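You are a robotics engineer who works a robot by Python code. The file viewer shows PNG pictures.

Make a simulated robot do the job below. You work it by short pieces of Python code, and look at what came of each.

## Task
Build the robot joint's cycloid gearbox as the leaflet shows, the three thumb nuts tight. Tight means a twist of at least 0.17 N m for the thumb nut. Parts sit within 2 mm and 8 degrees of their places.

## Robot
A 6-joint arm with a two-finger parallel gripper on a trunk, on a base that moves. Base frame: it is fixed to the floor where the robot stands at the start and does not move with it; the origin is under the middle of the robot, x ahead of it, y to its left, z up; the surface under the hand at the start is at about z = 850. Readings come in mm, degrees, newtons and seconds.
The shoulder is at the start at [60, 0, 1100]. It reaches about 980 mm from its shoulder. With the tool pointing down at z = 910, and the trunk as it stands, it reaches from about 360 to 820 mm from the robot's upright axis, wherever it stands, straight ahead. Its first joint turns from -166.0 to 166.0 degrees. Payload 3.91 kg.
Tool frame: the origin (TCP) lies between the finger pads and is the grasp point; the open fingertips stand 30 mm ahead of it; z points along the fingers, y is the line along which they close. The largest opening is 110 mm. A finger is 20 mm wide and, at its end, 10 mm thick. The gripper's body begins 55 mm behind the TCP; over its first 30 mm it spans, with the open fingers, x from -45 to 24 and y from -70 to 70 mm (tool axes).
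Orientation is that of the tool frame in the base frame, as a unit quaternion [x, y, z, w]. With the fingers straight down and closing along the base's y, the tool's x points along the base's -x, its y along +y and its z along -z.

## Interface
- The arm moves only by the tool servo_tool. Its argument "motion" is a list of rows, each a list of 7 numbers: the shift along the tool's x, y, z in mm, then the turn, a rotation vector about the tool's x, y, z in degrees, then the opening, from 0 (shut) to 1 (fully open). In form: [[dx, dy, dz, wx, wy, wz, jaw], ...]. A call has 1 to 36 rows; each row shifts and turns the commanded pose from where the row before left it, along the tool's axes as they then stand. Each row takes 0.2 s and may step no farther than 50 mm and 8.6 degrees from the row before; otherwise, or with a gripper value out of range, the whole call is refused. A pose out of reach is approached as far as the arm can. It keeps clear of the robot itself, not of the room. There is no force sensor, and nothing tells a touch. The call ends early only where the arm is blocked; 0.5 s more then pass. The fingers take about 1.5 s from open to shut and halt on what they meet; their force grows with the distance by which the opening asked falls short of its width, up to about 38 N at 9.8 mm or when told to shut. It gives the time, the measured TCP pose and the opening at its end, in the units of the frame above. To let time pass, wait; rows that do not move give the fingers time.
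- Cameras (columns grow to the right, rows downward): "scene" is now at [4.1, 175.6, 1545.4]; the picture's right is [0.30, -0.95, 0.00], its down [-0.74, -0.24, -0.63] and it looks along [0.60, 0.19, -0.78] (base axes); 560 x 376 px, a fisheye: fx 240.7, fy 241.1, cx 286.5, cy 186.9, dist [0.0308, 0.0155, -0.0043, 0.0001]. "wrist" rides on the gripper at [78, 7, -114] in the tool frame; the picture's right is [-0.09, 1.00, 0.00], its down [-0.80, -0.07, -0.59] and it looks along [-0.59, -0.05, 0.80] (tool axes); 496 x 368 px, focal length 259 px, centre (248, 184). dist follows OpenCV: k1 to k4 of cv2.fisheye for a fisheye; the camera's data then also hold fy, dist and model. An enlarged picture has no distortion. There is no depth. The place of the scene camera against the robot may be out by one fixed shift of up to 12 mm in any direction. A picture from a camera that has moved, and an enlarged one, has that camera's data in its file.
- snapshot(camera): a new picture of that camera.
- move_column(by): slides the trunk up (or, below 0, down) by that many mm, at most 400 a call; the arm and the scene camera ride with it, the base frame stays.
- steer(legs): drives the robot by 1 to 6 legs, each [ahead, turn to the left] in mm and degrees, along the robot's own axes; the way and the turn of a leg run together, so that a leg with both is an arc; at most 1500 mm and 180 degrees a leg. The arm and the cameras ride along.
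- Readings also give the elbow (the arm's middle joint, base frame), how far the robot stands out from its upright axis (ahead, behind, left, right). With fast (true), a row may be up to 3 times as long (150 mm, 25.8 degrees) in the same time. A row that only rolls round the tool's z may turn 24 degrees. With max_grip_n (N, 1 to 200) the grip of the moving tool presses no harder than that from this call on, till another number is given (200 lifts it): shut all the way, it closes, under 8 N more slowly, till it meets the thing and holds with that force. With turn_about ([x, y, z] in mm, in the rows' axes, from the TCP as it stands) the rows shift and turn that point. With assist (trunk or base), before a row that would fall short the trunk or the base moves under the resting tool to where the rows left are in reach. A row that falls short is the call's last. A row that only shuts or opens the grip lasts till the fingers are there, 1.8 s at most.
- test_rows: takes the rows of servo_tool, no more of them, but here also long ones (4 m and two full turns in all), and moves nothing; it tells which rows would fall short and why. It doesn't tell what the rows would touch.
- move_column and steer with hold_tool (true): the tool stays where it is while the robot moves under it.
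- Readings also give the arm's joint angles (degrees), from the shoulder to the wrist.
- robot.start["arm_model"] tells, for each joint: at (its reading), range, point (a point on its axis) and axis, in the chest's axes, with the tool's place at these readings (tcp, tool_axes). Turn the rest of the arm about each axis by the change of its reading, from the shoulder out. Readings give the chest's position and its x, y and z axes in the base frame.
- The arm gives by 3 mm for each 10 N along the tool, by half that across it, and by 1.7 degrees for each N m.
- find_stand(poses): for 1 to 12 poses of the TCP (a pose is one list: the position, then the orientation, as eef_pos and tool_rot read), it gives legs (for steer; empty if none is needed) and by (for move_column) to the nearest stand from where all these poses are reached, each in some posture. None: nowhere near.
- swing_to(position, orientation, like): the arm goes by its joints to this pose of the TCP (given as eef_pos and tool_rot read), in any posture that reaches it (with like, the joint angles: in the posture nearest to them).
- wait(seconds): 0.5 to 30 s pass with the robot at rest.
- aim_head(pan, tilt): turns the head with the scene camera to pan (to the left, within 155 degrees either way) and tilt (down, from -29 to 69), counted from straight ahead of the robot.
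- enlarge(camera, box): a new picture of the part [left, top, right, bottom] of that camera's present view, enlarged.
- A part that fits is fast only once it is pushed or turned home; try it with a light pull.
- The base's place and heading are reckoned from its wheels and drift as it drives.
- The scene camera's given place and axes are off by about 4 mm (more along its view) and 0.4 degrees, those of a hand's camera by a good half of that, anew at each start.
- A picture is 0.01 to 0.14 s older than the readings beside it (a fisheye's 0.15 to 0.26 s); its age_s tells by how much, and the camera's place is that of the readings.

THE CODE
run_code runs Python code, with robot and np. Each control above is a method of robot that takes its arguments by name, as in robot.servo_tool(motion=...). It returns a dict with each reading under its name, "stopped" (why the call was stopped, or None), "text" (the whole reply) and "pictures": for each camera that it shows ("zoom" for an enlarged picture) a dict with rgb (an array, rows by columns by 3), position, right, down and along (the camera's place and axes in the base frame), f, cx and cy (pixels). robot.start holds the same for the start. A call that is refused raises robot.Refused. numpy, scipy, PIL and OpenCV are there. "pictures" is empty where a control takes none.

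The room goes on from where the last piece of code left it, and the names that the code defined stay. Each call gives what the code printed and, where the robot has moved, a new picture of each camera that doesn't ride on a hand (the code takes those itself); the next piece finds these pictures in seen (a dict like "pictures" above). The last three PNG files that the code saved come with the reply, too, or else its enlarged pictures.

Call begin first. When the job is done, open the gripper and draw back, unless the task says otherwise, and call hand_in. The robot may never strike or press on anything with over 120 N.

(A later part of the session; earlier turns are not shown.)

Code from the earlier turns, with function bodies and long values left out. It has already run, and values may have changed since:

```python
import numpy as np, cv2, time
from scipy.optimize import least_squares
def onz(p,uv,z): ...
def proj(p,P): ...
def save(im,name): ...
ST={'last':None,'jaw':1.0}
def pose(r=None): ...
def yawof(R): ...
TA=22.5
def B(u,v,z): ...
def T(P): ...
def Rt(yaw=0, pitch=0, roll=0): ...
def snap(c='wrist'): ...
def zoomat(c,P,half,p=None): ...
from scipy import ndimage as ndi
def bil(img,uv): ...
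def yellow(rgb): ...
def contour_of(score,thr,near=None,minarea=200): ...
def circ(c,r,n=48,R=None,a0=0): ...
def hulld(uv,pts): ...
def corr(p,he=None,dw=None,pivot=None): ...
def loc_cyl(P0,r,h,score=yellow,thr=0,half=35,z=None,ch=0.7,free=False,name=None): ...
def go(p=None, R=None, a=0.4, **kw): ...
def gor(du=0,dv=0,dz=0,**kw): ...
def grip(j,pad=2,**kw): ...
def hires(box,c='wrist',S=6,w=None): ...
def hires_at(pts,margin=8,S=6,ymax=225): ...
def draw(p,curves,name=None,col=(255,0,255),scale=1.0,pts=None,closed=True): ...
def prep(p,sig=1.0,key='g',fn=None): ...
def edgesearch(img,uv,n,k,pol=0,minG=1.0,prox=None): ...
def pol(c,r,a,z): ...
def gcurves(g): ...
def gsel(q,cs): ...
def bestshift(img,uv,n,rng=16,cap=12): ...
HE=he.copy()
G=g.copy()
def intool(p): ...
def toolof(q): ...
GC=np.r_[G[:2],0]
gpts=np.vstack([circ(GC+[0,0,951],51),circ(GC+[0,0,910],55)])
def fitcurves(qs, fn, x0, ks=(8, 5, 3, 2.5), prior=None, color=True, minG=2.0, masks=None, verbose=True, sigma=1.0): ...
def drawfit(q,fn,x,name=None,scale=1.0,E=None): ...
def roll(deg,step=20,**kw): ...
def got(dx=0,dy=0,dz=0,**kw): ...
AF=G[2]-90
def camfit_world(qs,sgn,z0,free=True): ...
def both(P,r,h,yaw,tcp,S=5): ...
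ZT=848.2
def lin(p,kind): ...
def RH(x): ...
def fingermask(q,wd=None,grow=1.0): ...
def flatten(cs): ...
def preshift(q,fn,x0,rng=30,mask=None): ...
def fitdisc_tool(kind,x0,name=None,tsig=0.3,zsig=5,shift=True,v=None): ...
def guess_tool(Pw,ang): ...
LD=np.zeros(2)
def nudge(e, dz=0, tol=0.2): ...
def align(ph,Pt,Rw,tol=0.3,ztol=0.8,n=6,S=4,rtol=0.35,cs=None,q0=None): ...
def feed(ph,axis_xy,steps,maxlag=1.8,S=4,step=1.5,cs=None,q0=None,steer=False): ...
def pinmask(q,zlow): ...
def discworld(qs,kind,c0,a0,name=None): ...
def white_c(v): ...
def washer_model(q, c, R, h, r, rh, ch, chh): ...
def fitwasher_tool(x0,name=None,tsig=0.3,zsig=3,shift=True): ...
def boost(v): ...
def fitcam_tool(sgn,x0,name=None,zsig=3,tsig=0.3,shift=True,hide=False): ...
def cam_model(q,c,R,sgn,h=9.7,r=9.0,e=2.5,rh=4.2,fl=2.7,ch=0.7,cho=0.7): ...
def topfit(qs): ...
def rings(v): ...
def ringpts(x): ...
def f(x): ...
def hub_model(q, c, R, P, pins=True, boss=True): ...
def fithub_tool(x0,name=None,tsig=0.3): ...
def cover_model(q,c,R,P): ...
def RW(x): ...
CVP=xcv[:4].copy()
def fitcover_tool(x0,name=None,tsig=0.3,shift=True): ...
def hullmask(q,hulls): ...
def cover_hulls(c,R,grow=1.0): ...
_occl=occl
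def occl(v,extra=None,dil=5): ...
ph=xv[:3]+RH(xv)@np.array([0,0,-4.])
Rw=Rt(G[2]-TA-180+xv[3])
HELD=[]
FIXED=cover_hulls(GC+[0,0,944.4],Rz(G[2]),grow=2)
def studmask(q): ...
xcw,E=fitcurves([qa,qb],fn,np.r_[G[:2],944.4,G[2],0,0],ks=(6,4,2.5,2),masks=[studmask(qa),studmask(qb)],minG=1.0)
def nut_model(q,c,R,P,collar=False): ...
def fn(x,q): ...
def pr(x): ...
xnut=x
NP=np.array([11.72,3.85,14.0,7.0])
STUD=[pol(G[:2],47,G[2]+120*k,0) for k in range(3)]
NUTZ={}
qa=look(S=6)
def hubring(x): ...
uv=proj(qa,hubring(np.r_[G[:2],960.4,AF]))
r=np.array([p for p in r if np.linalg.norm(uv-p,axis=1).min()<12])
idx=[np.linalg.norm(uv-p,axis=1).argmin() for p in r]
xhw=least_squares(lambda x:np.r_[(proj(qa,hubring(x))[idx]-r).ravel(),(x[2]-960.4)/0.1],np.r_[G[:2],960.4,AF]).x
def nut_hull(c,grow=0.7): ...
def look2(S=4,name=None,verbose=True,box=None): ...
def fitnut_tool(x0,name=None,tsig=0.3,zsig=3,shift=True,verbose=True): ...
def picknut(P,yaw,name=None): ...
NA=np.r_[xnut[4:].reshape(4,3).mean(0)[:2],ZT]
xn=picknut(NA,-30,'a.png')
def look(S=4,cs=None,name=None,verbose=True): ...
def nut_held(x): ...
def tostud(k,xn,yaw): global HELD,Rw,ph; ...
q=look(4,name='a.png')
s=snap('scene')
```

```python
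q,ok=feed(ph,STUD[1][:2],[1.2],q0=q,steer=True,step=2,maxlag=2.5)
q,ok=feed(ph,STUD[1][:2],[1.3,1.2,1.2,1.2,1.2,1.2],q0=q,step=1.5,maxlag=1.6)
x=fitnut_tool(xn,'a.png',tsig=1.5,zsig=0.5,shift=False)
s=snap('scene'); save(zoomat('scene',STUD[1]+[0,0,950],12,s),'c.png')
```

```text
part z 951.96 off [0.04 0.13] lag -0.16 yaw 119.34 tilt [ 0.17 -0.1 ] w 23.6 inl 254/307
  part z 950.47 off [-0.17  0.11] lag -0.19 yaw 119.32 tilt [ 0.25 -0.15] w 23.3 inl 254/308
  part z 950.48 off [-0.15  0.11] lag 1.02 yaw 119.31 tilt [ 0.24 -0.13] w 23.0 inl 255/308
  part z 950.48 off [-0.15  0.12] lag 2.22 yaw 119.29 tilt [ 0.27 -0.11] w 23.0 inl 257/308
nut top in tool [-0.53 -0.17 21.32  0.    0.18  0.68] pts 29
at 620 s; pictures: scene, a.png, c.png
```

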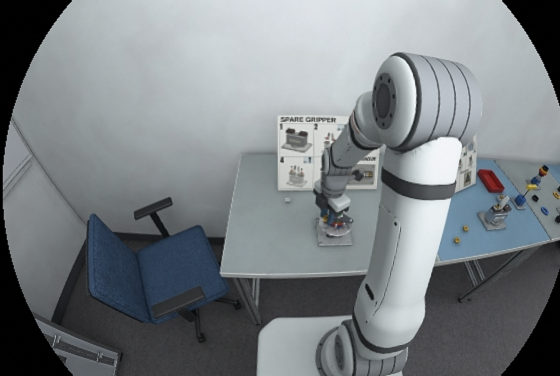

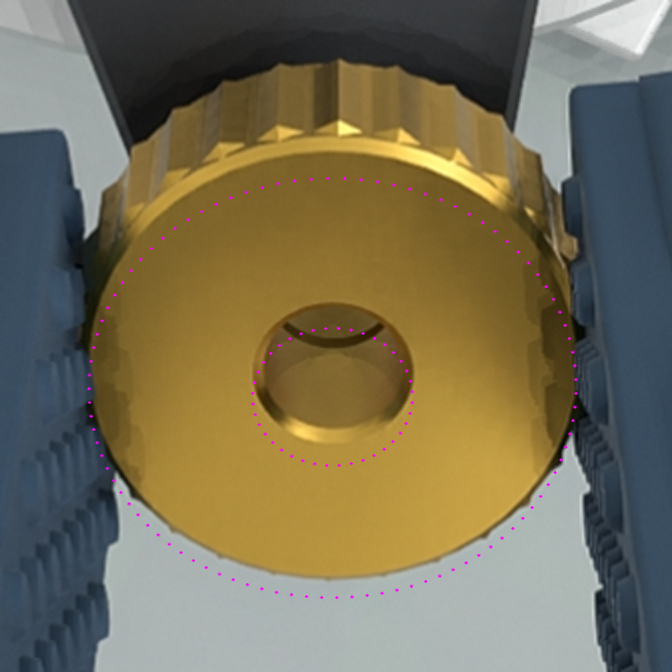

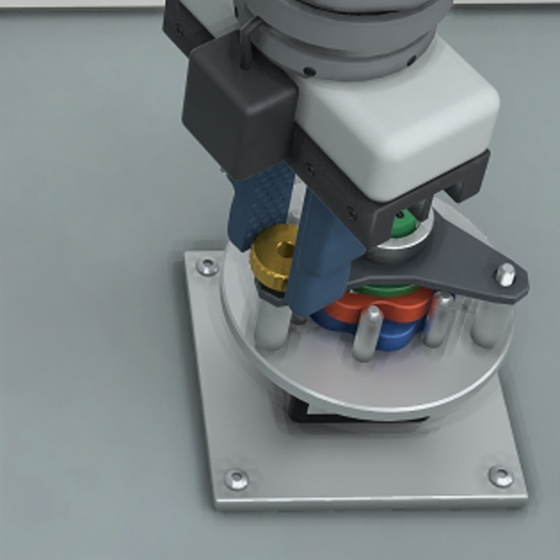

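```python
x=fitnut_tool(np.r_[0.9,0,21.3,0,0,0],'a.png',tsig=3,zsig=3,shift=True)
q=look(5); top=q['tp']+q['tR']@x[:3]; print('nut top rel. stud',T(top-STUD[1]))
# depth if the nut is on the stud's axis
o=q['position']; d=top-o; t=((STUD[1][:2]-o[:2])@d[:2])/(d[:2]@d[:2]); print('top z if coaxial',(o+t*d)[2],'side miss',T(o+t*d-STUD[1])[:2])
s=snap('scene'); save(zoomat('scene',STUD[1]+[0,0,955],7,s),'c.png')
```

```text
nut top in tool [ 0.69 -0.04 21.39  0.   -0.14 -0.63] pts 105
true [528.29 485.24 985.74] yaw 119.29 tilt [ 0.27 -0.11] | true-cmd [0.58 0.66 1.59] inl 249/308 sd [0.03 0.04 0.06 0.04 0.04 0.03]
nut top rel. stud [  0.27  -0.71 964.35]
top z if coaxial 963.038975833724 side miss [-0.04 -0.02]
at 620 s; pictures: a.png, c.png
```

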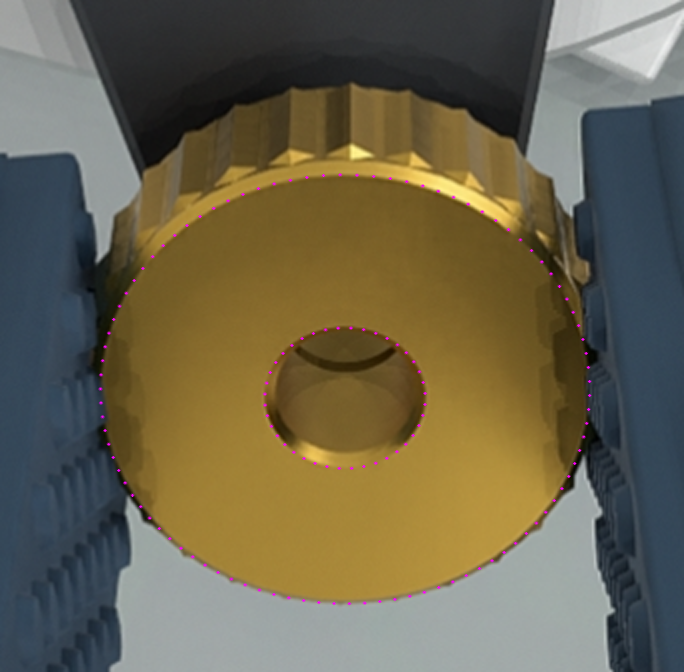

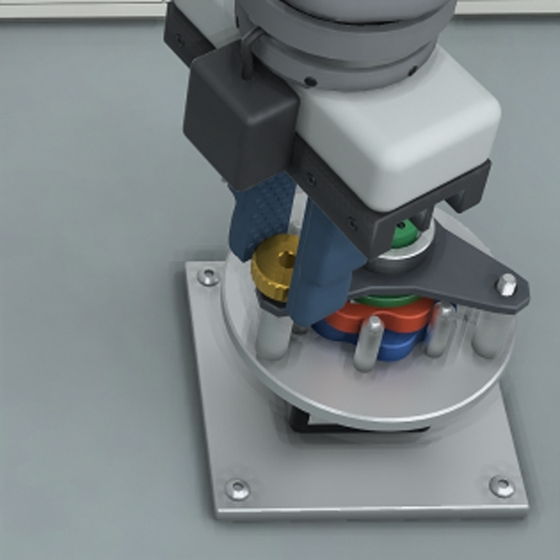

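```python
def nutstate(k,x0,S=4,name=None,show=True):
    q=look(S,verbose=False); x=fitnut_tool(x0,name,tsig=0.5,zsig=3,shift=True,verbose=False)
    top=q['tp']+q['tR']@x[:3]; o=q['position']; d=top-o; t=((STUD[k][:2]-o[:2])@d[:2])/(d[:2]@d[:2]); zc=(o+t*d)[2]
    ax=q['tp']+q['tR'][:,2]*26-STUD[k]; ycmd=(yawof(ST['cR'])-TA+180)%360-180
    a=np.radians(np.arange(-50,50,0.5)); prof,tip=ST['knurl']; kp=np.degrees(np.angle((tip*np.exp(1j*28*a)*np.hanning(len(a))).sum()))/28
    if show: print('yaw %.2f'%q['yaw'],'ylag %.2f'%((q['yaw']-ycmd+180)%360-180),'axis',T(ax)[:2],'tcp z %.2f'%q['tp'][2],'zlag %.2f'%(q['tp'][2]-ST['cp'][2]),'| nut in tool',x[:3],'top: scale %.2f coax %.2f'%(top[2],zc),'knurl %.1f'%kp,'w',ST['last']['width'],'inl %d/%d'%(q['inl'],q['n']))
    return q,x,zc
q,x,zc=nutstate(1,x)
for i in range(3):
    roll(-90,step=15); q,x,zc=nutstate(1,x,name=f'n{i}.png')
print(ST['last']['joint angles'])
```

```text
yaw 119.29 ylag -0.16 axis [-0.08 -0.14] tcp z 985.73 zlag 1.57 | nut in tool [ 0.92 -0.03 20.98] top: scale 964.75 coax 963.05 knurl -5.9 w 23.0 inl 256/308
yaw 29.45 ylag -0.00 axis [-0.1   0.08] tcp z 985.43 zlag 1.27 | nut in tool [ 0.67 -0.03 21.22] top: scale 964.21 coax 962.96 knurl 4.7 w 23.0 inl 300/330
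yaw -60.42 ylag 0.13 axis [-0.01  0.19] tcp z 985.16 zlag 1.00 | nut in tool [ 0.65 -0.03 21.28] top: scale 963.88 coax 962.45 knurl 3.5 w 23.0 inl 115/120
yaw -150.40 ylag 0.15 axis [ 0.07 -0.08] tcp z 984.83 zlag 0.68 | nut in tool [ 0.51 -0.03 21.6 ] top: scale 963.24 coax 962.33 knurl 4.5 w 23.0 inl 307/358
[-3.3, 18.3, 0.0, 125.9, -0.1, 35.7, 152.1]
at 625 s; pictures: scene, n0.png, n1.png, n2.png
```

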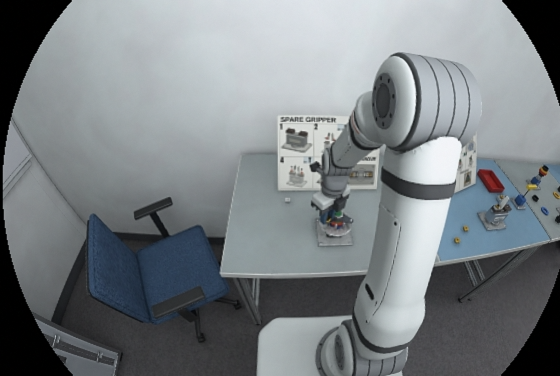

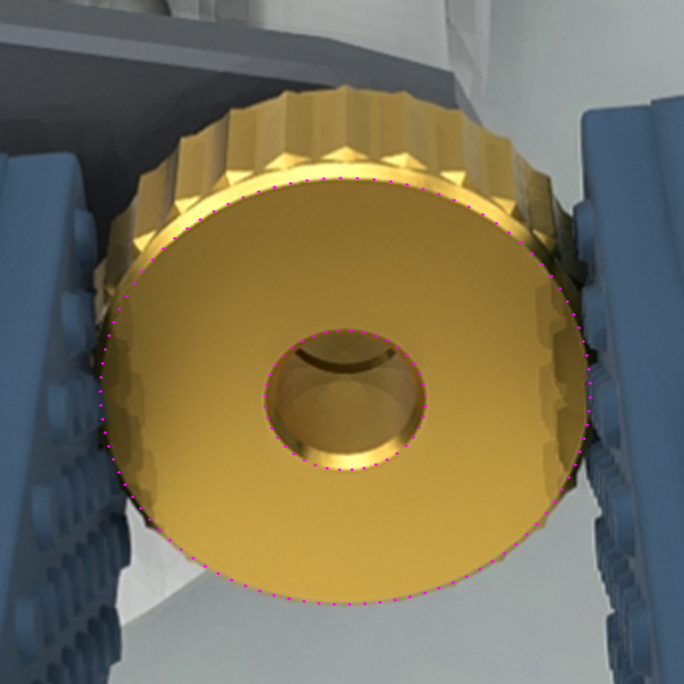

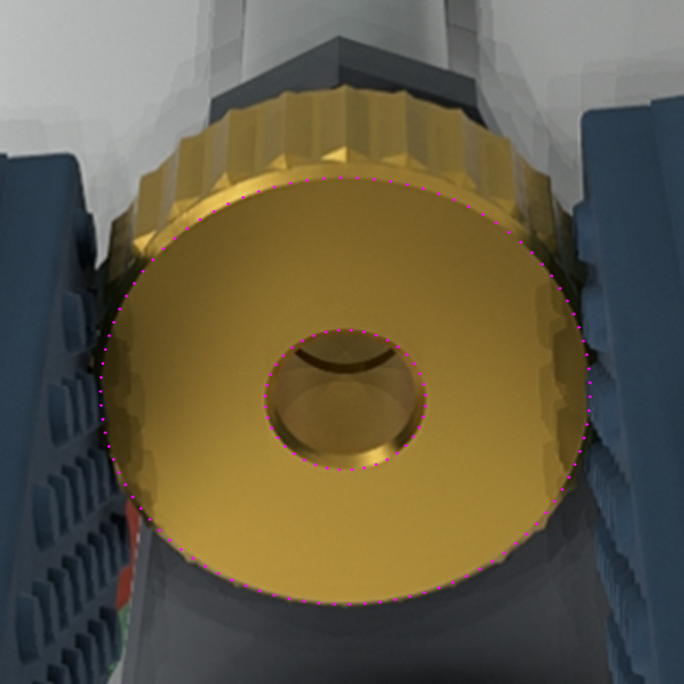

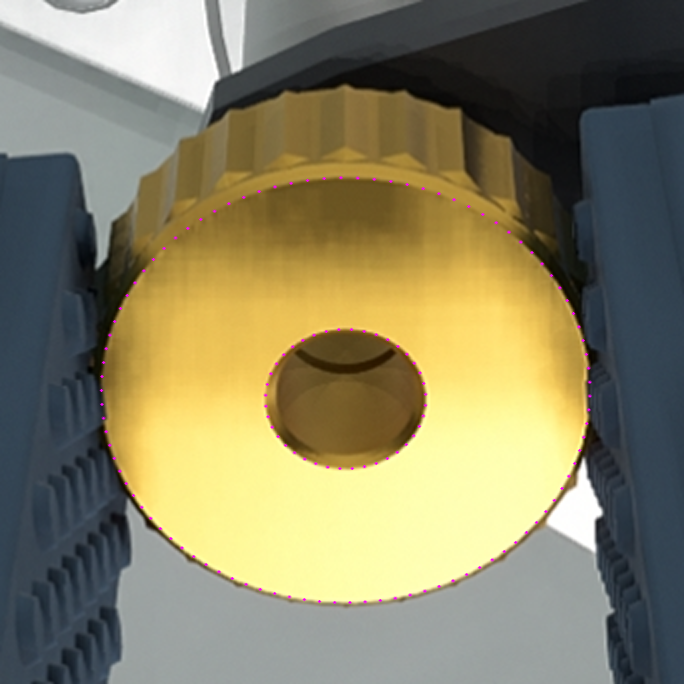

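```python
NP[0]=11.84; NP[1]=3.89
def curyaw(): return (yawof(ST['cR'])-TA+180)%360-180
def rewind(force,deg=270,dz=0.9):
    grip(30/110,pad=2); roll(deg,step=22)
    if dz: gor(dz=-dz,a=0,quiet=True)
    grip(0,pad=3,max_grip_n=force)
x=np.array([0,0,22.6,0,0,0.])
for s_ in range(2):
    rewind(12,dz=0.6 if s_==0 else 0.9); q,x,zc=nutstate(1,x)
    for i in range(3):
        roll(-90,step=15); q,x,zc=nutstate(1,x,name=f'n{i}.png')
```

```text
width 30.5
width 23.7
yaw 119.52 ylag 0.07 axis [-0.09 -0.13] tcp z 982.65 zlag -0.90 | nut in tool [-0.2  -0.1  20.56] top: scale 962.09 coax 962.28 knurl 5.5 w 23.7 inl 252/309
yaw 29.28 ylag -0.17 axis [-0.05  0.07] tcp z 982.44 zlag -1.11 | nut in tool [-0.25 -0.1  20.69] top: scale 961.75 coax 962.18 knurl 4.1 w 23.7 inl 304/333
yaw -60.54 ylag 0.01 axis [0.05 0.13] tcp z 982.30 zlag -1.26 | nut in tool [-0.04 -0.11 20.42] top: scale 961.88 coax 961.85 knurl 2.4 w 23.7 inl 104/109
yaw -150.51 ylag 0.04 axis [ 0.07 -0.11] tcp z 982.80 zlag -0.76 | nut in tool [-0.33 -0.13 21.73] top: scale 961.07 coax 961.57 knurl 2.4 w 23.7 inl 277/324
width 30.2
width 23.3
yaw 119.43 ylag -0.02 axis [-0.01 -0.32] tcp z 982.41 zlag -0.25 | nut in tool [-0.13 -0.11 20.6 ] top: scale 961.81 coax 961.57 knurl 3.2 w 23.3 inl 252/312
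yaw 29.47 ylag 0.02 axis [-0.25 -0.04] tcp z 982.19 zlag -0.46 | nut in tool [-0.44 -0.11 21.15] top: scale 961.04 coax 961.39 knurl 1.6 w 23.3 inl 303/326
yaw -60.57 ylag -0.02 axis [-0.06  0.29] tcp z 981.93 zlag -0.72 | nut in tool [-0.3  -0.11 20.91] top: scale 961.02 coax 961.05 knurl 0.4 w 23.3 inl 102/108
yaw -150.87 ylag -0.32 axis [ 0.26 -0.02] tcp z 981.67 zlag -0.98 | nut in tool [-0.42 -0.14 21.22] top: scale 960.45 coax 960.81 knurl 2.1 w 23.3 inl 294/348
at 650 s; pictures: scene, n0.png, n1.png, n2.png
```

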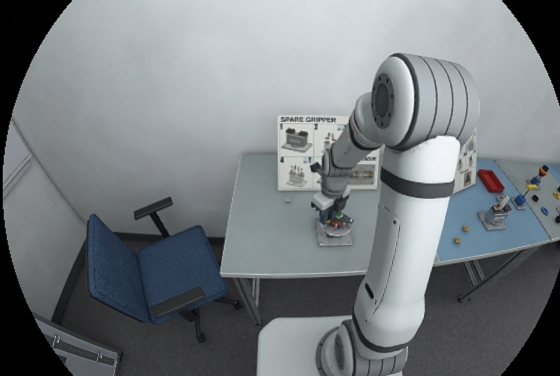

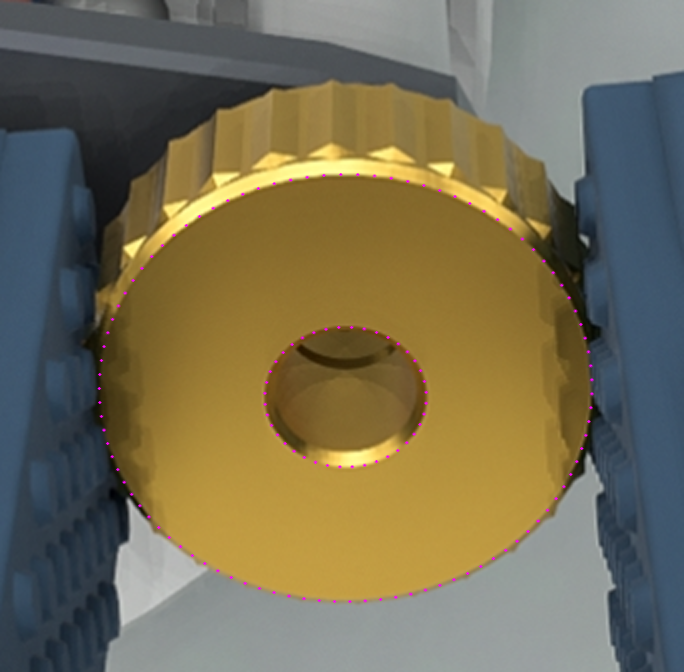

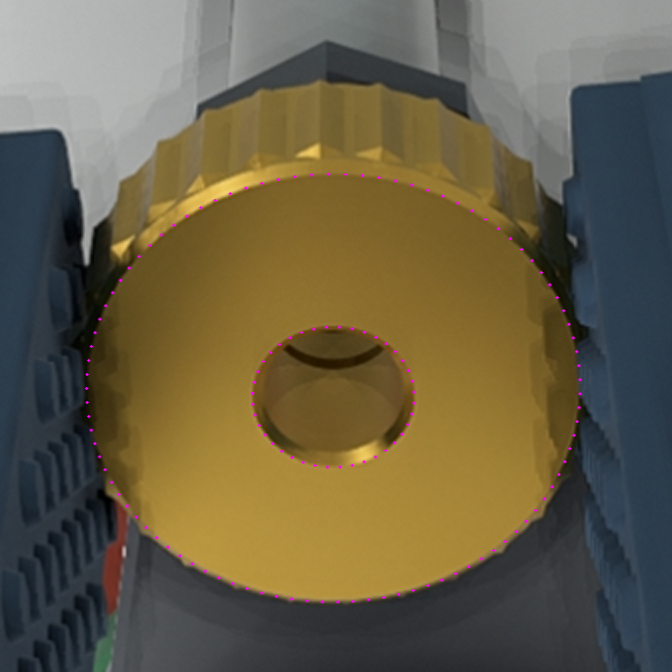

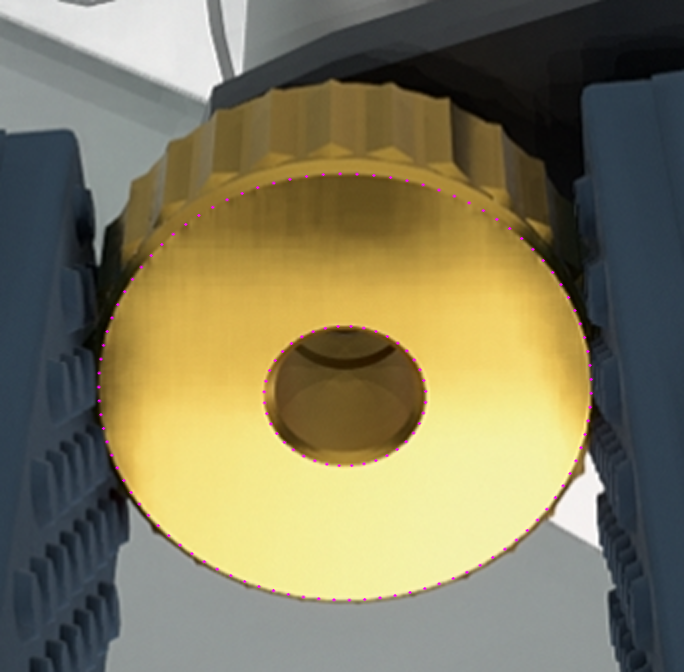

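```python
def kphase():
    a=np.radians(np.arange(-50,50,0.5)); prof,tip=ST['knurl']; return np.degrees(np.angle((tip*np.exp(1j*28*a)*np.hanning(len(a))).sum()))/28
def wrapk(d): return (d+180/28)%(360/28)-180/28
def ylag(q): return (q['yaw']-curyaw()+180)%360-180
def stroke(k,x,steps,lim=0.45):
    q,x,zc=nutstate(k,x); k0=kphase(); w0=ST['last']['width']
    for i,d in enumerate(steps):
        roll(-d,step=12); q,x,zc=nutstate(k,x,name='a.png'); k1=kphase()
        if ylag(q)>lim or abs(wrapk(k1-k0))>3.5 or abs(ST['last']['width']-w0)>0.45 or ST['last'].get('stopped'): print('resistance'); return q,x,zc,True
        k0=k1
    return q,x,zc,False
for s_ in range(3):
    rewind(12,dz=0.75); q,x,zc,hit=stroke(1,x,[45]*6)
    if hit: break
```

```text
width 30.3
width 23.5
yaw 119.53 ylag 0.08 axis [-0.06 -0.18] tcp z 981.93 zlag 0.02 | nut in tool [-0.07 -0.09 20.99] top: scale 960.94 coax 960.81 knurl 3.1 w 23.5 inl 251/304
yaw 74.30 ylag -0.15 axis [-0.13 -0.1 ] tcp z 981.81 zlag -0.09 | nut in tool [-0.08 -0.1  21.01] top: scale 960.80 coax 960.71 knurl 3.2 w 23.5 inl 264/322
yaw 29.42 ylag -0.03 axis [-0.1   0.04] tcp z 981.71 zlag -0.19 | nut in tool [-0.25 -0.11 21.34] top: scale 960.37 coax 960.67 knurl 1.9 w 23.5 inl 307/332
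yaw -15.55 ylag -0.00 axis [-0.02  0.1 ] tcp z 981.63 zlag -0.27 | nut in tool [-0.21 -0.09 21.26] top: scale 960.37 coax 960.65 knurl 1.2 w 23.5 inl 141/178
yaw -60.47 ylag 0.08 axis [-0.02  0.23] tcp z 981.52 zlag -0.39 | nut in tool [-0.18 -0.11 21.23] top: scale 960.29 coax 960.21 knurl 0.5 w 23.5 inl 106/112
yaw -105.53 ylag 0.02 axis [0.11 0.06] tcp z 981.20 zlag -0.70 | nut in tool [-0.12 -0.13 21.14] top: scale 960.07 coax 960.11 knurl 2.0 w 23.5 inl 139/177
yaw -150.44 ylag 0.11 axis [ 0.11 -0.07] tcp z 981.19 zlag -0.72 | nut in tool [-0.31 -0.12 21.54] top: scale 959.65 coax 960.06 knurl 2.4 w 23.5 inl 293/338
width 30.4
width 23.3
yaw 119.53 ylag 0.08 axis [-0.07 -0.15] tcp z 980.25 zlag -0.91 | nut in tool [ 0.06 -0.07 19.9 ] top: scale 960.34 coax 960.06 knurl 3.0 w 23.3 inl 248/306
yaw 74.34 ylag -0.11 axis [-0.12 -0.07] tcp z 980.13 zlag -1.02 | nut in tool [ 0.04 -0.06 19.95] top: scale 960.19 coax 959.97 knurl 3.2 w 23.3 inl 253/322
yaw 29.44 ylag -0.01 axis [-0.1   0.05] tcp z 980.06 zlag -1.09 | nut in tool [-0.09 -0.08 20.21] top: scale 959.85 coax 959.91 knurl 1.7 w 23.3 inl 298/319
yaw -15.89 ylag -0.34 axis [-0.01  0.07] tcp z 980.07 zlag -1.08 | nut in tool [-0.07 -0.04 20.17] top: scale 959.90 coax 960.01 knurl 1.0 w 23.3 inl 145/178
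yaw -60.91 ylag -0.36 axis [0.02 0.17] tcp z 979.85 zlag -1.30 | nut in tool [-0.04 -0.08 20.17] top: scale 959.68 coax 959.53 knurl 0.4 w 23.3 inl 95/101
yaw -105.48 ylag 0.07 axis [ 0.03 -0.  ] tcp z 979.60 zlag -1.55 | nut in tool [ 0.02 -0.08 20.18] top: scale 959.43 coax 959.41 knurl 1.9 w 23.3 inl 136/179
yaw -150.63 ylag -0.08 axis [ 0.05 -0.1 ] tcp z 979.61 zlag -1.54 | nut in tool [-0.15 -0.08 20.57] top: scale 959.04 coax 959.33 knurl 2.2 w 23.3 inl 285/339
width 30.5
width 23.7
yaw 119.47 ylag 0.02 axis [-0.02 -0.29] tcp z 980.22 zlag -0.18 | nut in tool [-0.14 -0.1  20.69] top: scale 959.53 coax 959.33 knurl 3.0 w 23.7 inl 250/308
yaw 74.61 ylag 0.16 axis [-0.18 -0.2 ] tcp z 980.10 zlag -0.31 | nut in tool [-0.16 -0.11 20.74] top: scale 959.36 coax 959.22 knurl 3.0 w 23.7 inl 261/323
yaw 29.47 ylag 0.02 axis [-0.21 -0.01] tcp z 980.05 zlag -0.36 | nut in tool [-0.35 -0.11 21.12] top: scale 958.93 coax 959.20 knurl 1.6 w 23.7 inl 300/328
yaw -15.35 ylag 0.20 axis [0.13 0.09] tcp z 980.20 zlag -0.20 | nut in tool [ 0.02 -0.12 21.35] top: scale 958.86 coax 959.00 knurl 1.2 w 24.0 inl 143/173
yaw -60.57 ylag -0.02 axis [ 0.28 -0.24] tcp z 980.12 zlag -0.28 | nut in tool [ 0.3  -0.15 21.09] top: scale 959.03 coax 959.16 knurl -5.0 w 23.6 inl 100/106
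resistance
at 688 s; pictures: scene, a.png
```

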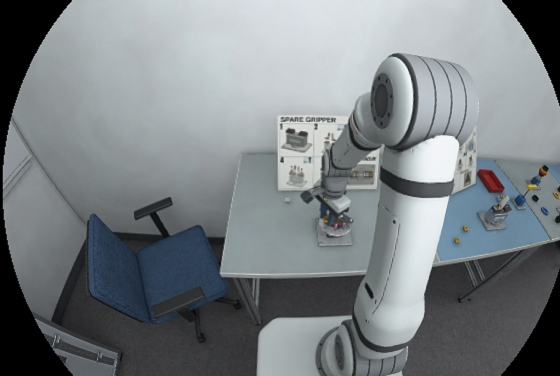

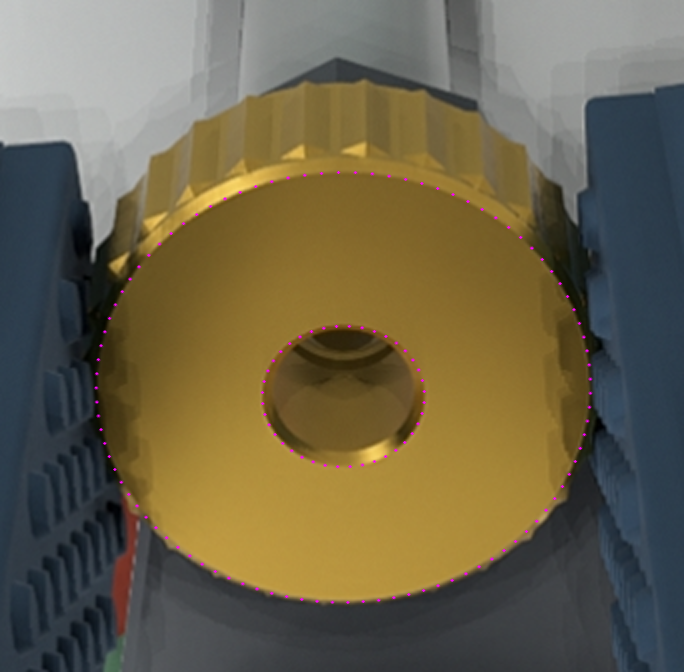

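```python
grip(30/110,pad=2); roll(119.45+15-curyaw(),step=22)
q,x,zc=nutstate(1,x)
grip(0,pad=3,max_grip_n=25)
def tighten(k,x,n,d=5):
    q,x,zc=nutstate(k,x); k0=kphase(); y0=q['yaw']; slip=0
    for i in range(n):
        roll(-d); q,x,zc=nutstate(k,x,show=False); k1=kphase(); slip+=wrapk(k1-k0); k0=k1
        print('turned %.2f'%((y0-q['yaw']+180)%360-180),'slip %.1f'%slip,'ylag %.2f'%ylag(q),'w',ST['last']['width'],'top %.2f'%zc,'J6',ST['last']['joint angles'][6],'axis',T(q['tp']+q['tR'][:,2]*26-STUD[k])[:2])
    return q,x
def springback(k,x,q):
    grip(30/110,pad=3); q2,x,zc=nutstate(k,x); d=(q['yaw']-q2['yaw']+180)%360-180; print('spring-back %.3f deg = %.2f N m'%(d,d/1.7)); return q2,x
q,x=tighten(1,x,10)
q,x=springback(1,x,q)
```

```text
width 30.7
yaw 134.70 ylag 0.25 axis [ 0.31 -0.17] tcp z 979.76 zlag -0.64 | nut in tool [-0.44  0.12 21.06] top: scale 958.70 coax 958.87 knurl -0.7 w 30.7 inl 238/301
width 23.5
yaw 134.49 ylag 0.04 axis [-0.29  0.13] tcp z 979.66 zlag -0.75 | nut in tool [ 0.07 -0.11 21.13] top: scale 958.53 coax 958.88 knurl -0.9 w 23.5 inl 234/291
turned 4.73 slip -4.4 ylag 0.31 w 23.5 top 958.99 J6 -128.1 axis [ 0.07 -0.27]
turned 9.86 slip -9.1 ylag 0.18 w 23.5 top 959.06 J6 -123.0 axis [ 0.04 -0.27]
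turned 14.77 slip -14.3 ylag 0.27 w 23.2 top 959.08 J6 -118.2 axis [ 0.04 -0.36]
turned 19.58 slip -17.9 ylag 0.46 w 23.2 top 959.05 J6 -113.4 axis [-0.27  0.07]
turned 24.66 slip -18.5 ylag 0.38 w 23.1 top 959.03 J6 -108.3 axis [-0.22  0.16]
turned 29.49 slip -18.6 ylag 0.55 w 23.1 top 959.05 J6 -103.4 axis [-0.21  0.17]
turned 34.67 slip -19.1 ylag 0.37 w 23.1 top 959.04 J6 -98.2 axis [-0.18  0.2 ]
turned 39.59 slip -19.5 ylag 0.45 w 23.1 top 959.05 J6 -93.3 axis [-0.15  0.23]
turned 44.39 slip -19.8 ylag 0.65 w 23.1 top 959.03 J6 -88.5 axis [-0.13  0.25]
turned 49.55 slip -21.0 ylag 0.49 w 23.2 top 959.05 J6 -83.6 axis [-0.07  0.08]
width 30.3
yaw 84.29 ylag -0.16 axis [0.01 0.08] tcp z 979.64 zlag -0.76 | nut in tool [-0.02  0.01 20.78] top: scale 958.86 coax 959.00 knurl 3.4 w 30.3 inl 250/311
spring-back 0.652 deg = 0.38 N m
at 699 s; pictures: scene, 2481_zoom.png, 2482_zoom.png, 2484_zoom.png
```

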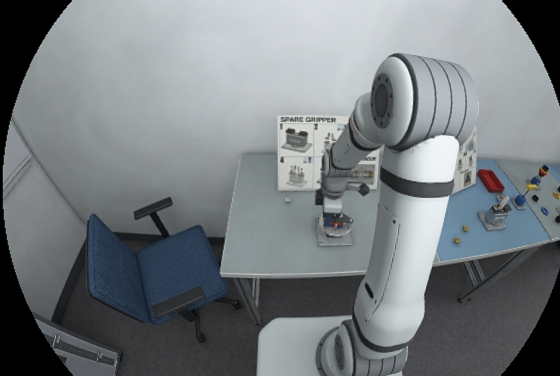

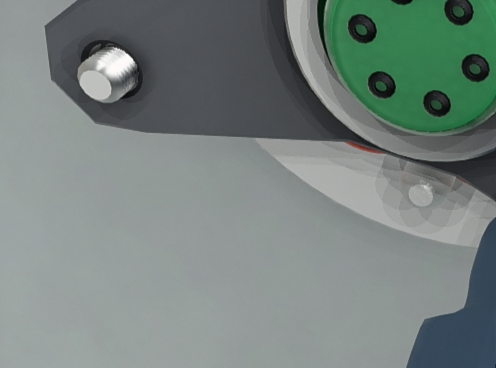

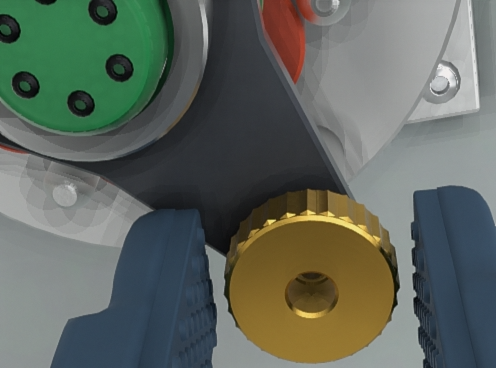

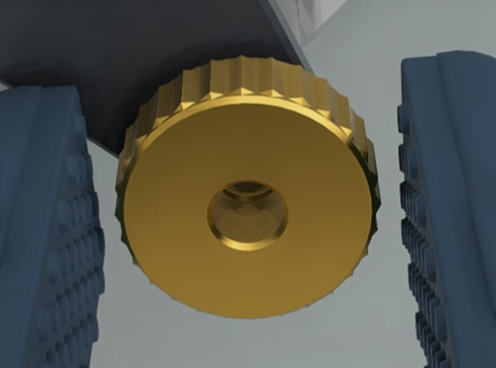

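```python
NUTZ[1]=959.1; HELD=[]
gor(dz=8,a=0,step=3,quiet=True); gor(dz=55,a=0,quiet=True)
go(B(530,300,1060),Rt(0),a=0,jaw=0.38,quiet=True); go(B(475,-55,1040),Rt(-45),a=0); go(B(470,-58,960),a=0)
w=corr(snap()); save(w,'w.png')
NB,zz=loc_cyl(B(466,-58,858),12.8,9,z=ZT+5,half=40)
```

```text
at [ 476.69  -55.66 1040.9 ] err [ 1.69 -0.66  0.9 ] rerr [ 0.25 -0.03 -0.23] w 42.1
at [470.06 -58.32 960.3 ] err [ 0.06 -0.32  0.3 ] rerr [ 0.25 -0.03 -0.1 ] w 42.1
loc [463.53 -52.45 853.2 ] [] rms 2.25
at 708 s; pictures: scene, w.png
```

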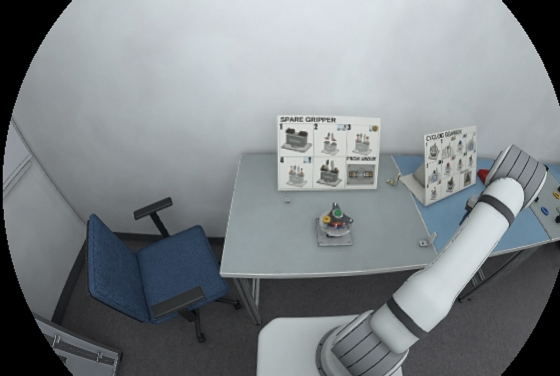

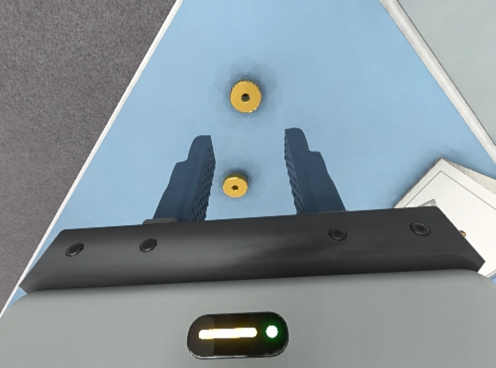

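```python
NC=onz(w,(235,187),ZT+14); print(T(NC))
xn=picknut(NB,-45,'b.png')
gor(dz=140,a=0,quiet=True); go(B(530,300,1050),Rt(0),a=0,quiet=True)
q,ok=tostud(0,xn,119.45)
q=look(4,name='a.png')
```

```text
[ 512.23 -127.64  862.2 ]
nut top in tool [-0.41 -0.94 51.04  0.    0.01 -0.04] pts 127
nut top in tool [ 0.67 -0.37 31.49  0.    0.01 -0.07] pts 134
nut top in tool [-0.22 -0.56 21.43  0.   -0.01 -0.05] pts 132
width 23.7
nut top in tool [-0.2  -0.1  21.16 -0.    0.12 -0.49] pts 106
  miss [-0.75 -0.71  0.02] rot [ 0.08 -0.15  0.14] inl 225/256
  miss [-0.41 -0.71 -0.23] rot [ 0.08 -0.11  0.13] inl 222/256
  miss [0.57 0.43 0.19] rot [ 0.05 -0.1   0.17] inl 213/241
  miss [-0.78  0.39 -0.71] rot [ 0.06 -0.1   0.16] inl 211/238
  part z 962.98 off [0.46 0.03] lag 0.27 yaw 119.32 tilt [-0.1  -0.06] w 23.7 inl 215/252
  part z 958.27 off [-0.49  0.1 ] lag -0.45 yaw 119.32 tilt [-0.16 -0.08] w 23.7 inl 196/231
  part z 955.71 off [-0.23  0.13] lag -0.00 yaw 119.31 tilt [-0.14 -0.08] w 23.7 inl 195/225
  part z 953.42 off [0.07 0.13] lag -0.30 yaw 119.29 tilt [-0.12 -0.07] w 23.7 inl 193/232
true [598.76 443.91 988.58] yaw 119.30 tilt [-0.12 -0.07] | true-cmd [1.01 0.47 0.42] inl 192/232 sd [0.09 0.08 0.1  0.05 0.06 0.06]
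at 729 s; pictures: scene, b.png, a.png
```

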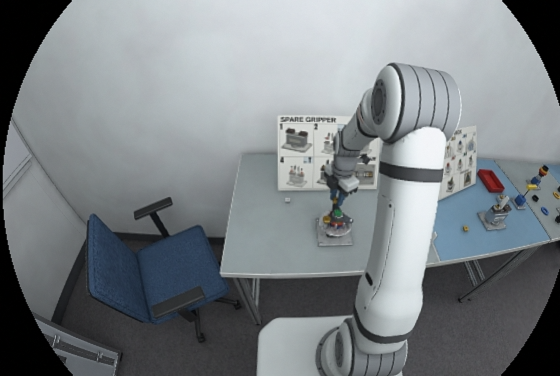

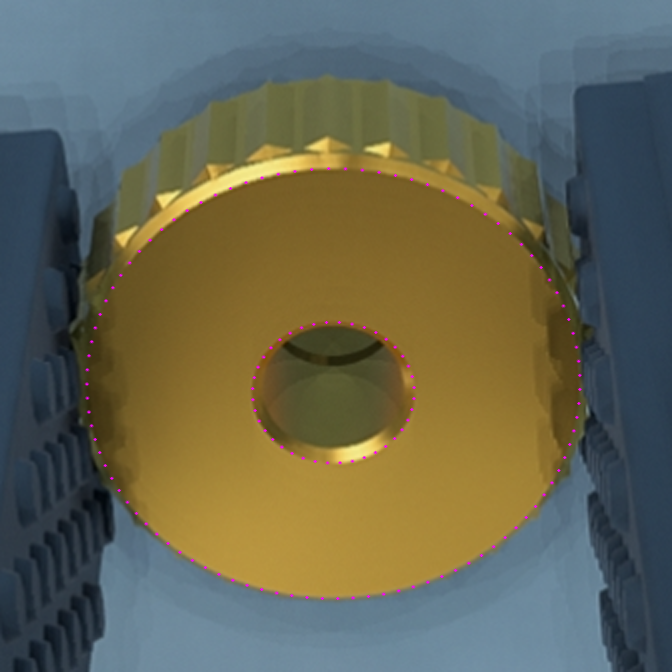

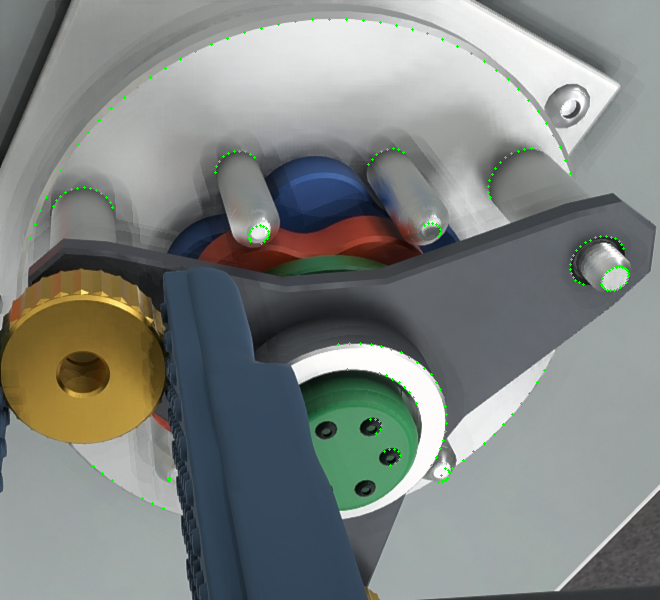

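```python
q,ok=feed(ph,STUD[0][:2],[1.5,1.5,1.2,1.2,1.2,1.2],q0=q,step=1.5,maxlag=1.5)
q,x,zc=nutstate(0,xn,name='a.png')
if not ok and 962<zc<964:
    for i in range(3):
        roll(-90,step=15); q,x,zc=nutstate(0,x,name='b.png')
print(ST['last']['joint angles'])
```

```text
part z 952.00 off [0.43 1.28] lag 0.09 yaw 119.30 tilt [-0.11 -0.07] w 23.7 inl 203/237
  part z 950.26 off [-0.27  0.47] lag -0.16 yaw 119.30 tilt [-0.09 -0.05] w 23.7 inl 208/240
  part z 949.82 off [-0.12  0.71] lag 0.60 yaw 119.32 tilt [-0.1  -0.08] w 23.7 inl 201/234
  part z 948.49 off [-0.25  0.41] lag 0.47 yaw 119.32 tilt [-0.17 -0.14] w 23.7 inl 189/222
  part z 948.49 off [-0.24  0.41] lag 1.67 yaw 119.32 tilt [-0.15 -0.11] w 23.7 inl 188/220
yaw 119.32 ylag -0.13 axis [-0.21  0.2 ] tcp z 983.65 zlag 2.09 | nut in tool [ 0.35 -0.09 20.52] top: scale 963.13 coax 963.02 knurl 4.8 w 23.7 inl 189/220
yaw 29.59 ylag 0.14 axis [0.26 0.2 ] tcp z 983.29 zlag 1.73 | nut in tool [ 0.2  -0.1  20.74] top: scale 962.55 coax 962.75 knurl 3.3 w 23.7 inl 203/263
yaw -60.39 ylag 0.16 axis [ 0.25 -0.2 ] tcp z 983.07 zlag 1.51 | nut in tool [ 0.29 -0.1  20.31] top: scale 962.76 coax 962.76 knurl 2.2 w 23.7 inl 252/298
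yaw -150.54 ylag 0.01 axis [-0.07 -0.26] tcp z 982.68 zlag 1.12 | nut in tool [-0.07 -0.09 20.96] top: scale 961.72 coax 962.09 knurl 3.2 w 23.7 inl 117/141
[1.8, 26.1, 0.0, 113.0, -0.3, 41.2, 147.3]
at 737 s; pictures: scene, a.png, b.png
```

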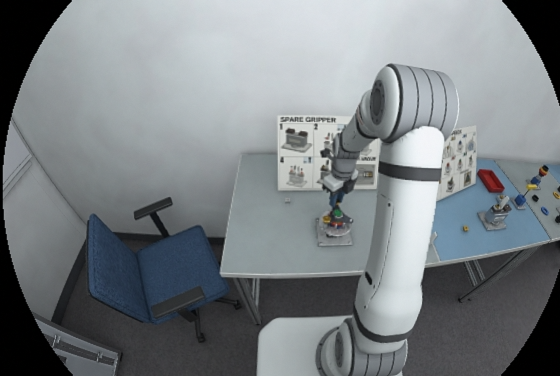

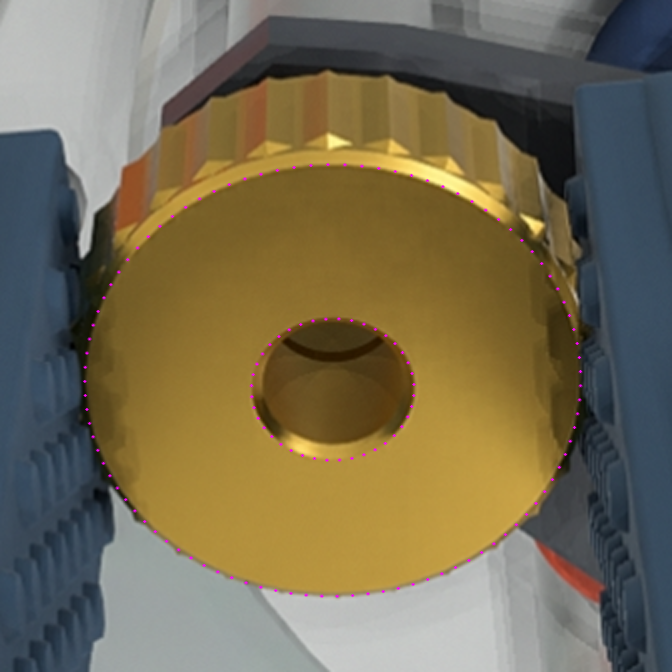

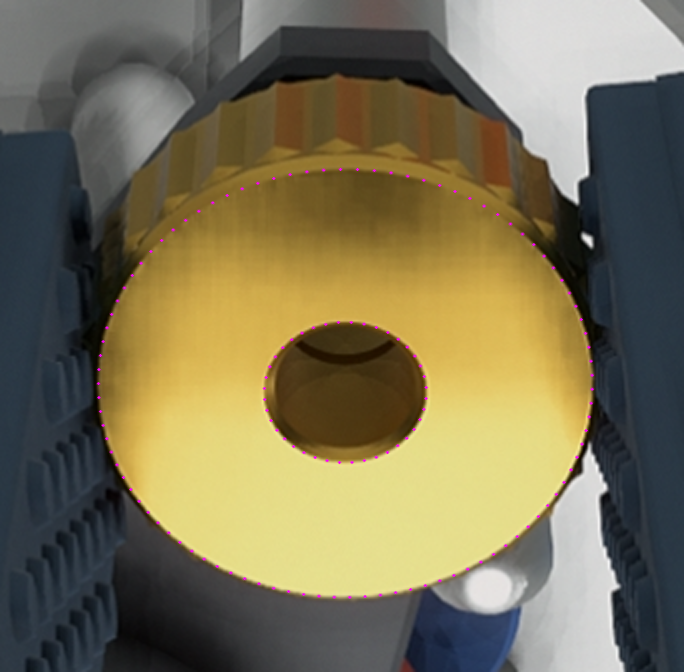

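```python
def rundown(k,x):
    for s_ in range(7):
        grip(30/110,pad=2); roll(119.45-curyaw(),step=22)
        q,x,zc=nutstate(k,x,show=False); ztool=q['tp'][2]-zc; print('free: nut top %.2f, in tool %.2f'%(zc,ztool),'axis',T(q['tp']+q['tR'][:,2]*26-STUD[k])[:2])
        if ztool>21.0: gor(dz=-min(ztool-20.3,1.5),a=0,quiet=True)
        grip(0,pad=3,max_grip_n=12)
        q,x,zc,hit=stroke(k,x,[135,135] if zc>960.3 else [45]*6)
        if hit and zc<959.6: return q,x,zc
        if hit: print('early resistance'); return q,x,zc
    return q,x,zc
q,x,zc=rundown(0,x)
```

```text
width 29.5
free: nut top 962.28, in tool 19.51 axis [-0.53  0.55]
width 23.7
yaw 119.63 ylag 0.18 axis [-0.38  0.47] tcp z 982.60 zlag 1.04 | nut in tool [ 0.53 -0.12 20.38] top: scale 962.22 coax 962.30 knurl 4.4 w 23.7 inl 198/227
yaw -15.79 ylag -0.24 axis [ 0.59 -0.07] tcp z 982.14 zlag 0.58 | nut in tool [ 0.39 -0.13 20.5 ] top: scale 961.65 coax 961.93 knurl 2.5 w 23.7 inl 222/273
yaw -150.63 ylag -0.08 axis [0.74 0.17] tcp z 981.58 zlag 0.02 | nut in tool [-1.02 -0.08 20.61] top: scale 960.96 coax 961.42 knurl -3.9 w 23.4 inl 106/132
resistance
early resistance
at 748 s; pictures: scene, a.png
```

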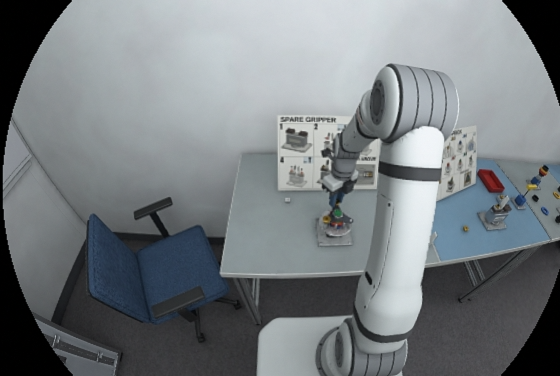

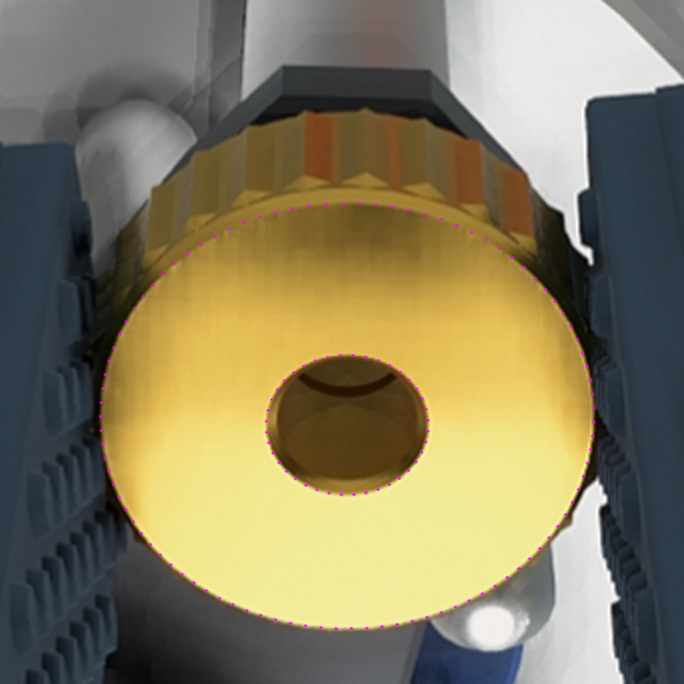

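```python
def rundown(k,x):
    for s_ in range(7):
        grip(30/110,pad=2); roll(119.45-curyaw(),step=22)
        for j in range(4):
            q,x,zc=nutstate(k,np.r_[0,0,x[2:]],show=False); ztool=q['tp'][2]-zc; e=STUD[k]-(q['tp']+q['tR'][:,2]*26); e[2]=0
            print('free: nut top %.2f, in tool %.2f'%(zc,ztool),'axis',-T(e)[:2])
            if (np.linalg.norm(e)<0.5 and ztool<21.6) or j==3: break
            go(ST['wp']+nudge(e,-min(ztool-20.5,1.5) if ztool>21.2 else 0,0.35),a=0,quiet=True,nmin=2)
        grip(0,pad=3,max_grip_n=12); z_start=zc
        if zc>960.2:
            roll(-270,step=15); q,x,zc=nutstate(k,np.r_[0,0,x[2:]])
            if z_start-zc<0.35: print('did not sink'); return q,x,zc
        else:
            q,x,zc,hit=stroke(k,x,[45]*6)
            if hit and zc<959.45: return q,x,zc
    return q,x,zc
q,x,zc=rundown(0,x)
```

```text
width 29.7
free: nut top 961.54, in tool 20.70 axis [-0.07  0.16]
width 23.5
yaw -150.63 ylag -0.08 axis [-0.49 -0.54] tcp z 981.37 zlag -0.19 | nut in tool [ 0.36 -0.09 21.08] top: scale 960.29 coax 960.81 knurl 2.5 w 23.5 inl 106/136
width 30.4
free: nut top 960.86, in tool 21.00 axis [-0.08  0.53]
free: nut top 960.82, in tool 21.20 axis [-0.21  0.51]
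free: nut top 960.82, in tool 20.99 axis [-0.11 -0.53]
free: nut top 960.83, in tool 20.97 axis [-0.12 -0.49]
width 23.6
yaw -150.44 ylag 0.11 axis [0.45 0.03] tcp z 981.43 zlag -0.13 | nut in tool [-0.6 -0.1 21.8] top: scale 959.63 coax 959.95 knurl 2.8 w 23.6 inl 107/136
width 30.6
free: nut top 960.04, in tool 22.50 axis [-0.78 -0.12]
free: nut top 960.07, in tool 20.77 axis [ 0.5  -0.14]
free: nut top 960.08, in tool 20.54 axis [ 0.47 -0.14]
width 23.5
yaw 119.49 ylag 0.04 axis [ 0.11 -0.42] tcp z 980.22 zlag 0.16 | nut in tool [-0.43 -0.08 20.13] top: scale 960.09 coax 960.07 knurl 3.6 w 23.5 inl 189/215
yaw 74.17 ylag -0.28 axis [-0.12 -0.41] tcp z 980.12 zlag 0.06 | nut in tool [-0.39 -0.05 20.06] top: scale 960.07 coax 959.99 knurl 3.4 w 23.5 inl 266/324
yaw 29.20 ylag -0.25 axis [-0.34 -0.15] tcp z 979.97 zlag -0.09 | nut in tool [-0.39 -0.04 20.13] top: scale 959.84 coax 959.89 knurl 2.0 w 23.5 inl 201/263
yaw -15.64 ylag -0.09 axis [-0.3   0.16] tcp z 979.85 zlag -0.21 | nut in tool [-0.35 -0.05 20.12] top: scale 959.73 coax 959.77 knurl 1.6 w 23.5 inl 223/272
yaw -60.59 ylag -0.04 axis [-0.03  0.33] tcp z 979.87 zlag -0.19 | nut in tool [-0.3  -0.07 20.03] top: scale 959.84 coax 959.84 knurl 1.2 w 23.5 inl 244/291
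yaw -105.63 ylag -0.08 axis [0.19 0.29] tcp z 979.77 zlag -0.29 | nut in tool [-0.52 -0.11 20.56] top: scale 959.21 coax 959.56 knurl 2.0 w 23.5 inl 162/190
yaw -150.61 ylag -0.06 axis [ 0.35 -0.  ] tcp z 979.26 zlag -0.80 | nut in tool [-0.51 -0.1  20.55] top: scale 958.71 coax 959.05 knurl 2.3 w 23.5 inl 101/132
width 30.3
free: nut top 959.36, in tool 21.48 axis [ 0.58 -0.02]
free: nut top 959.39, in tool 20.43 axis [0.66 0.1 ]
free: nut top 959.28, in tool 20.32 axis [-0.28  0.12]
width 23.5
yaw 119.61 ylag 0.16 axis [-0.17  0.09] tcp z 979.11 zlag 0.03 | nut in tool [ 0.26 -0.08 19.63] top: scale 959.49 coax 959.34 knurl 3.4 w 23.5 inl 189/217
yaw 74.51 ylag 0.06 axis [-0.02  0.18] tcp z 979.00 zlag -0.09 | nut in tool [ 0.27 -0.09 19.6 ] top: scale 959.39 coax 959.24 knurl 3.1 w 23.5 inl 268/333
yaw 29.39 ylag -0.06 axis [0.15 0.1 ] tcp z 978.84 zlag -0.24 | nut in tool [ 0.13 -0.1  19.84] top: scale 959.00 coax 959.09 knurl 1.7 w 23.5 inl 191/256
yaw -15.43 ylag 0.12 axis [-1.08  0.35] tcp z 979.09 zlag 0.01 | nut in tool [-1.16 -0.06 19.98] top: scale 959.11 coax 959.16 knurl 2.0 w 24.0 inl 219/270
resistance
at 797 s; pictures: scene, a.png
```

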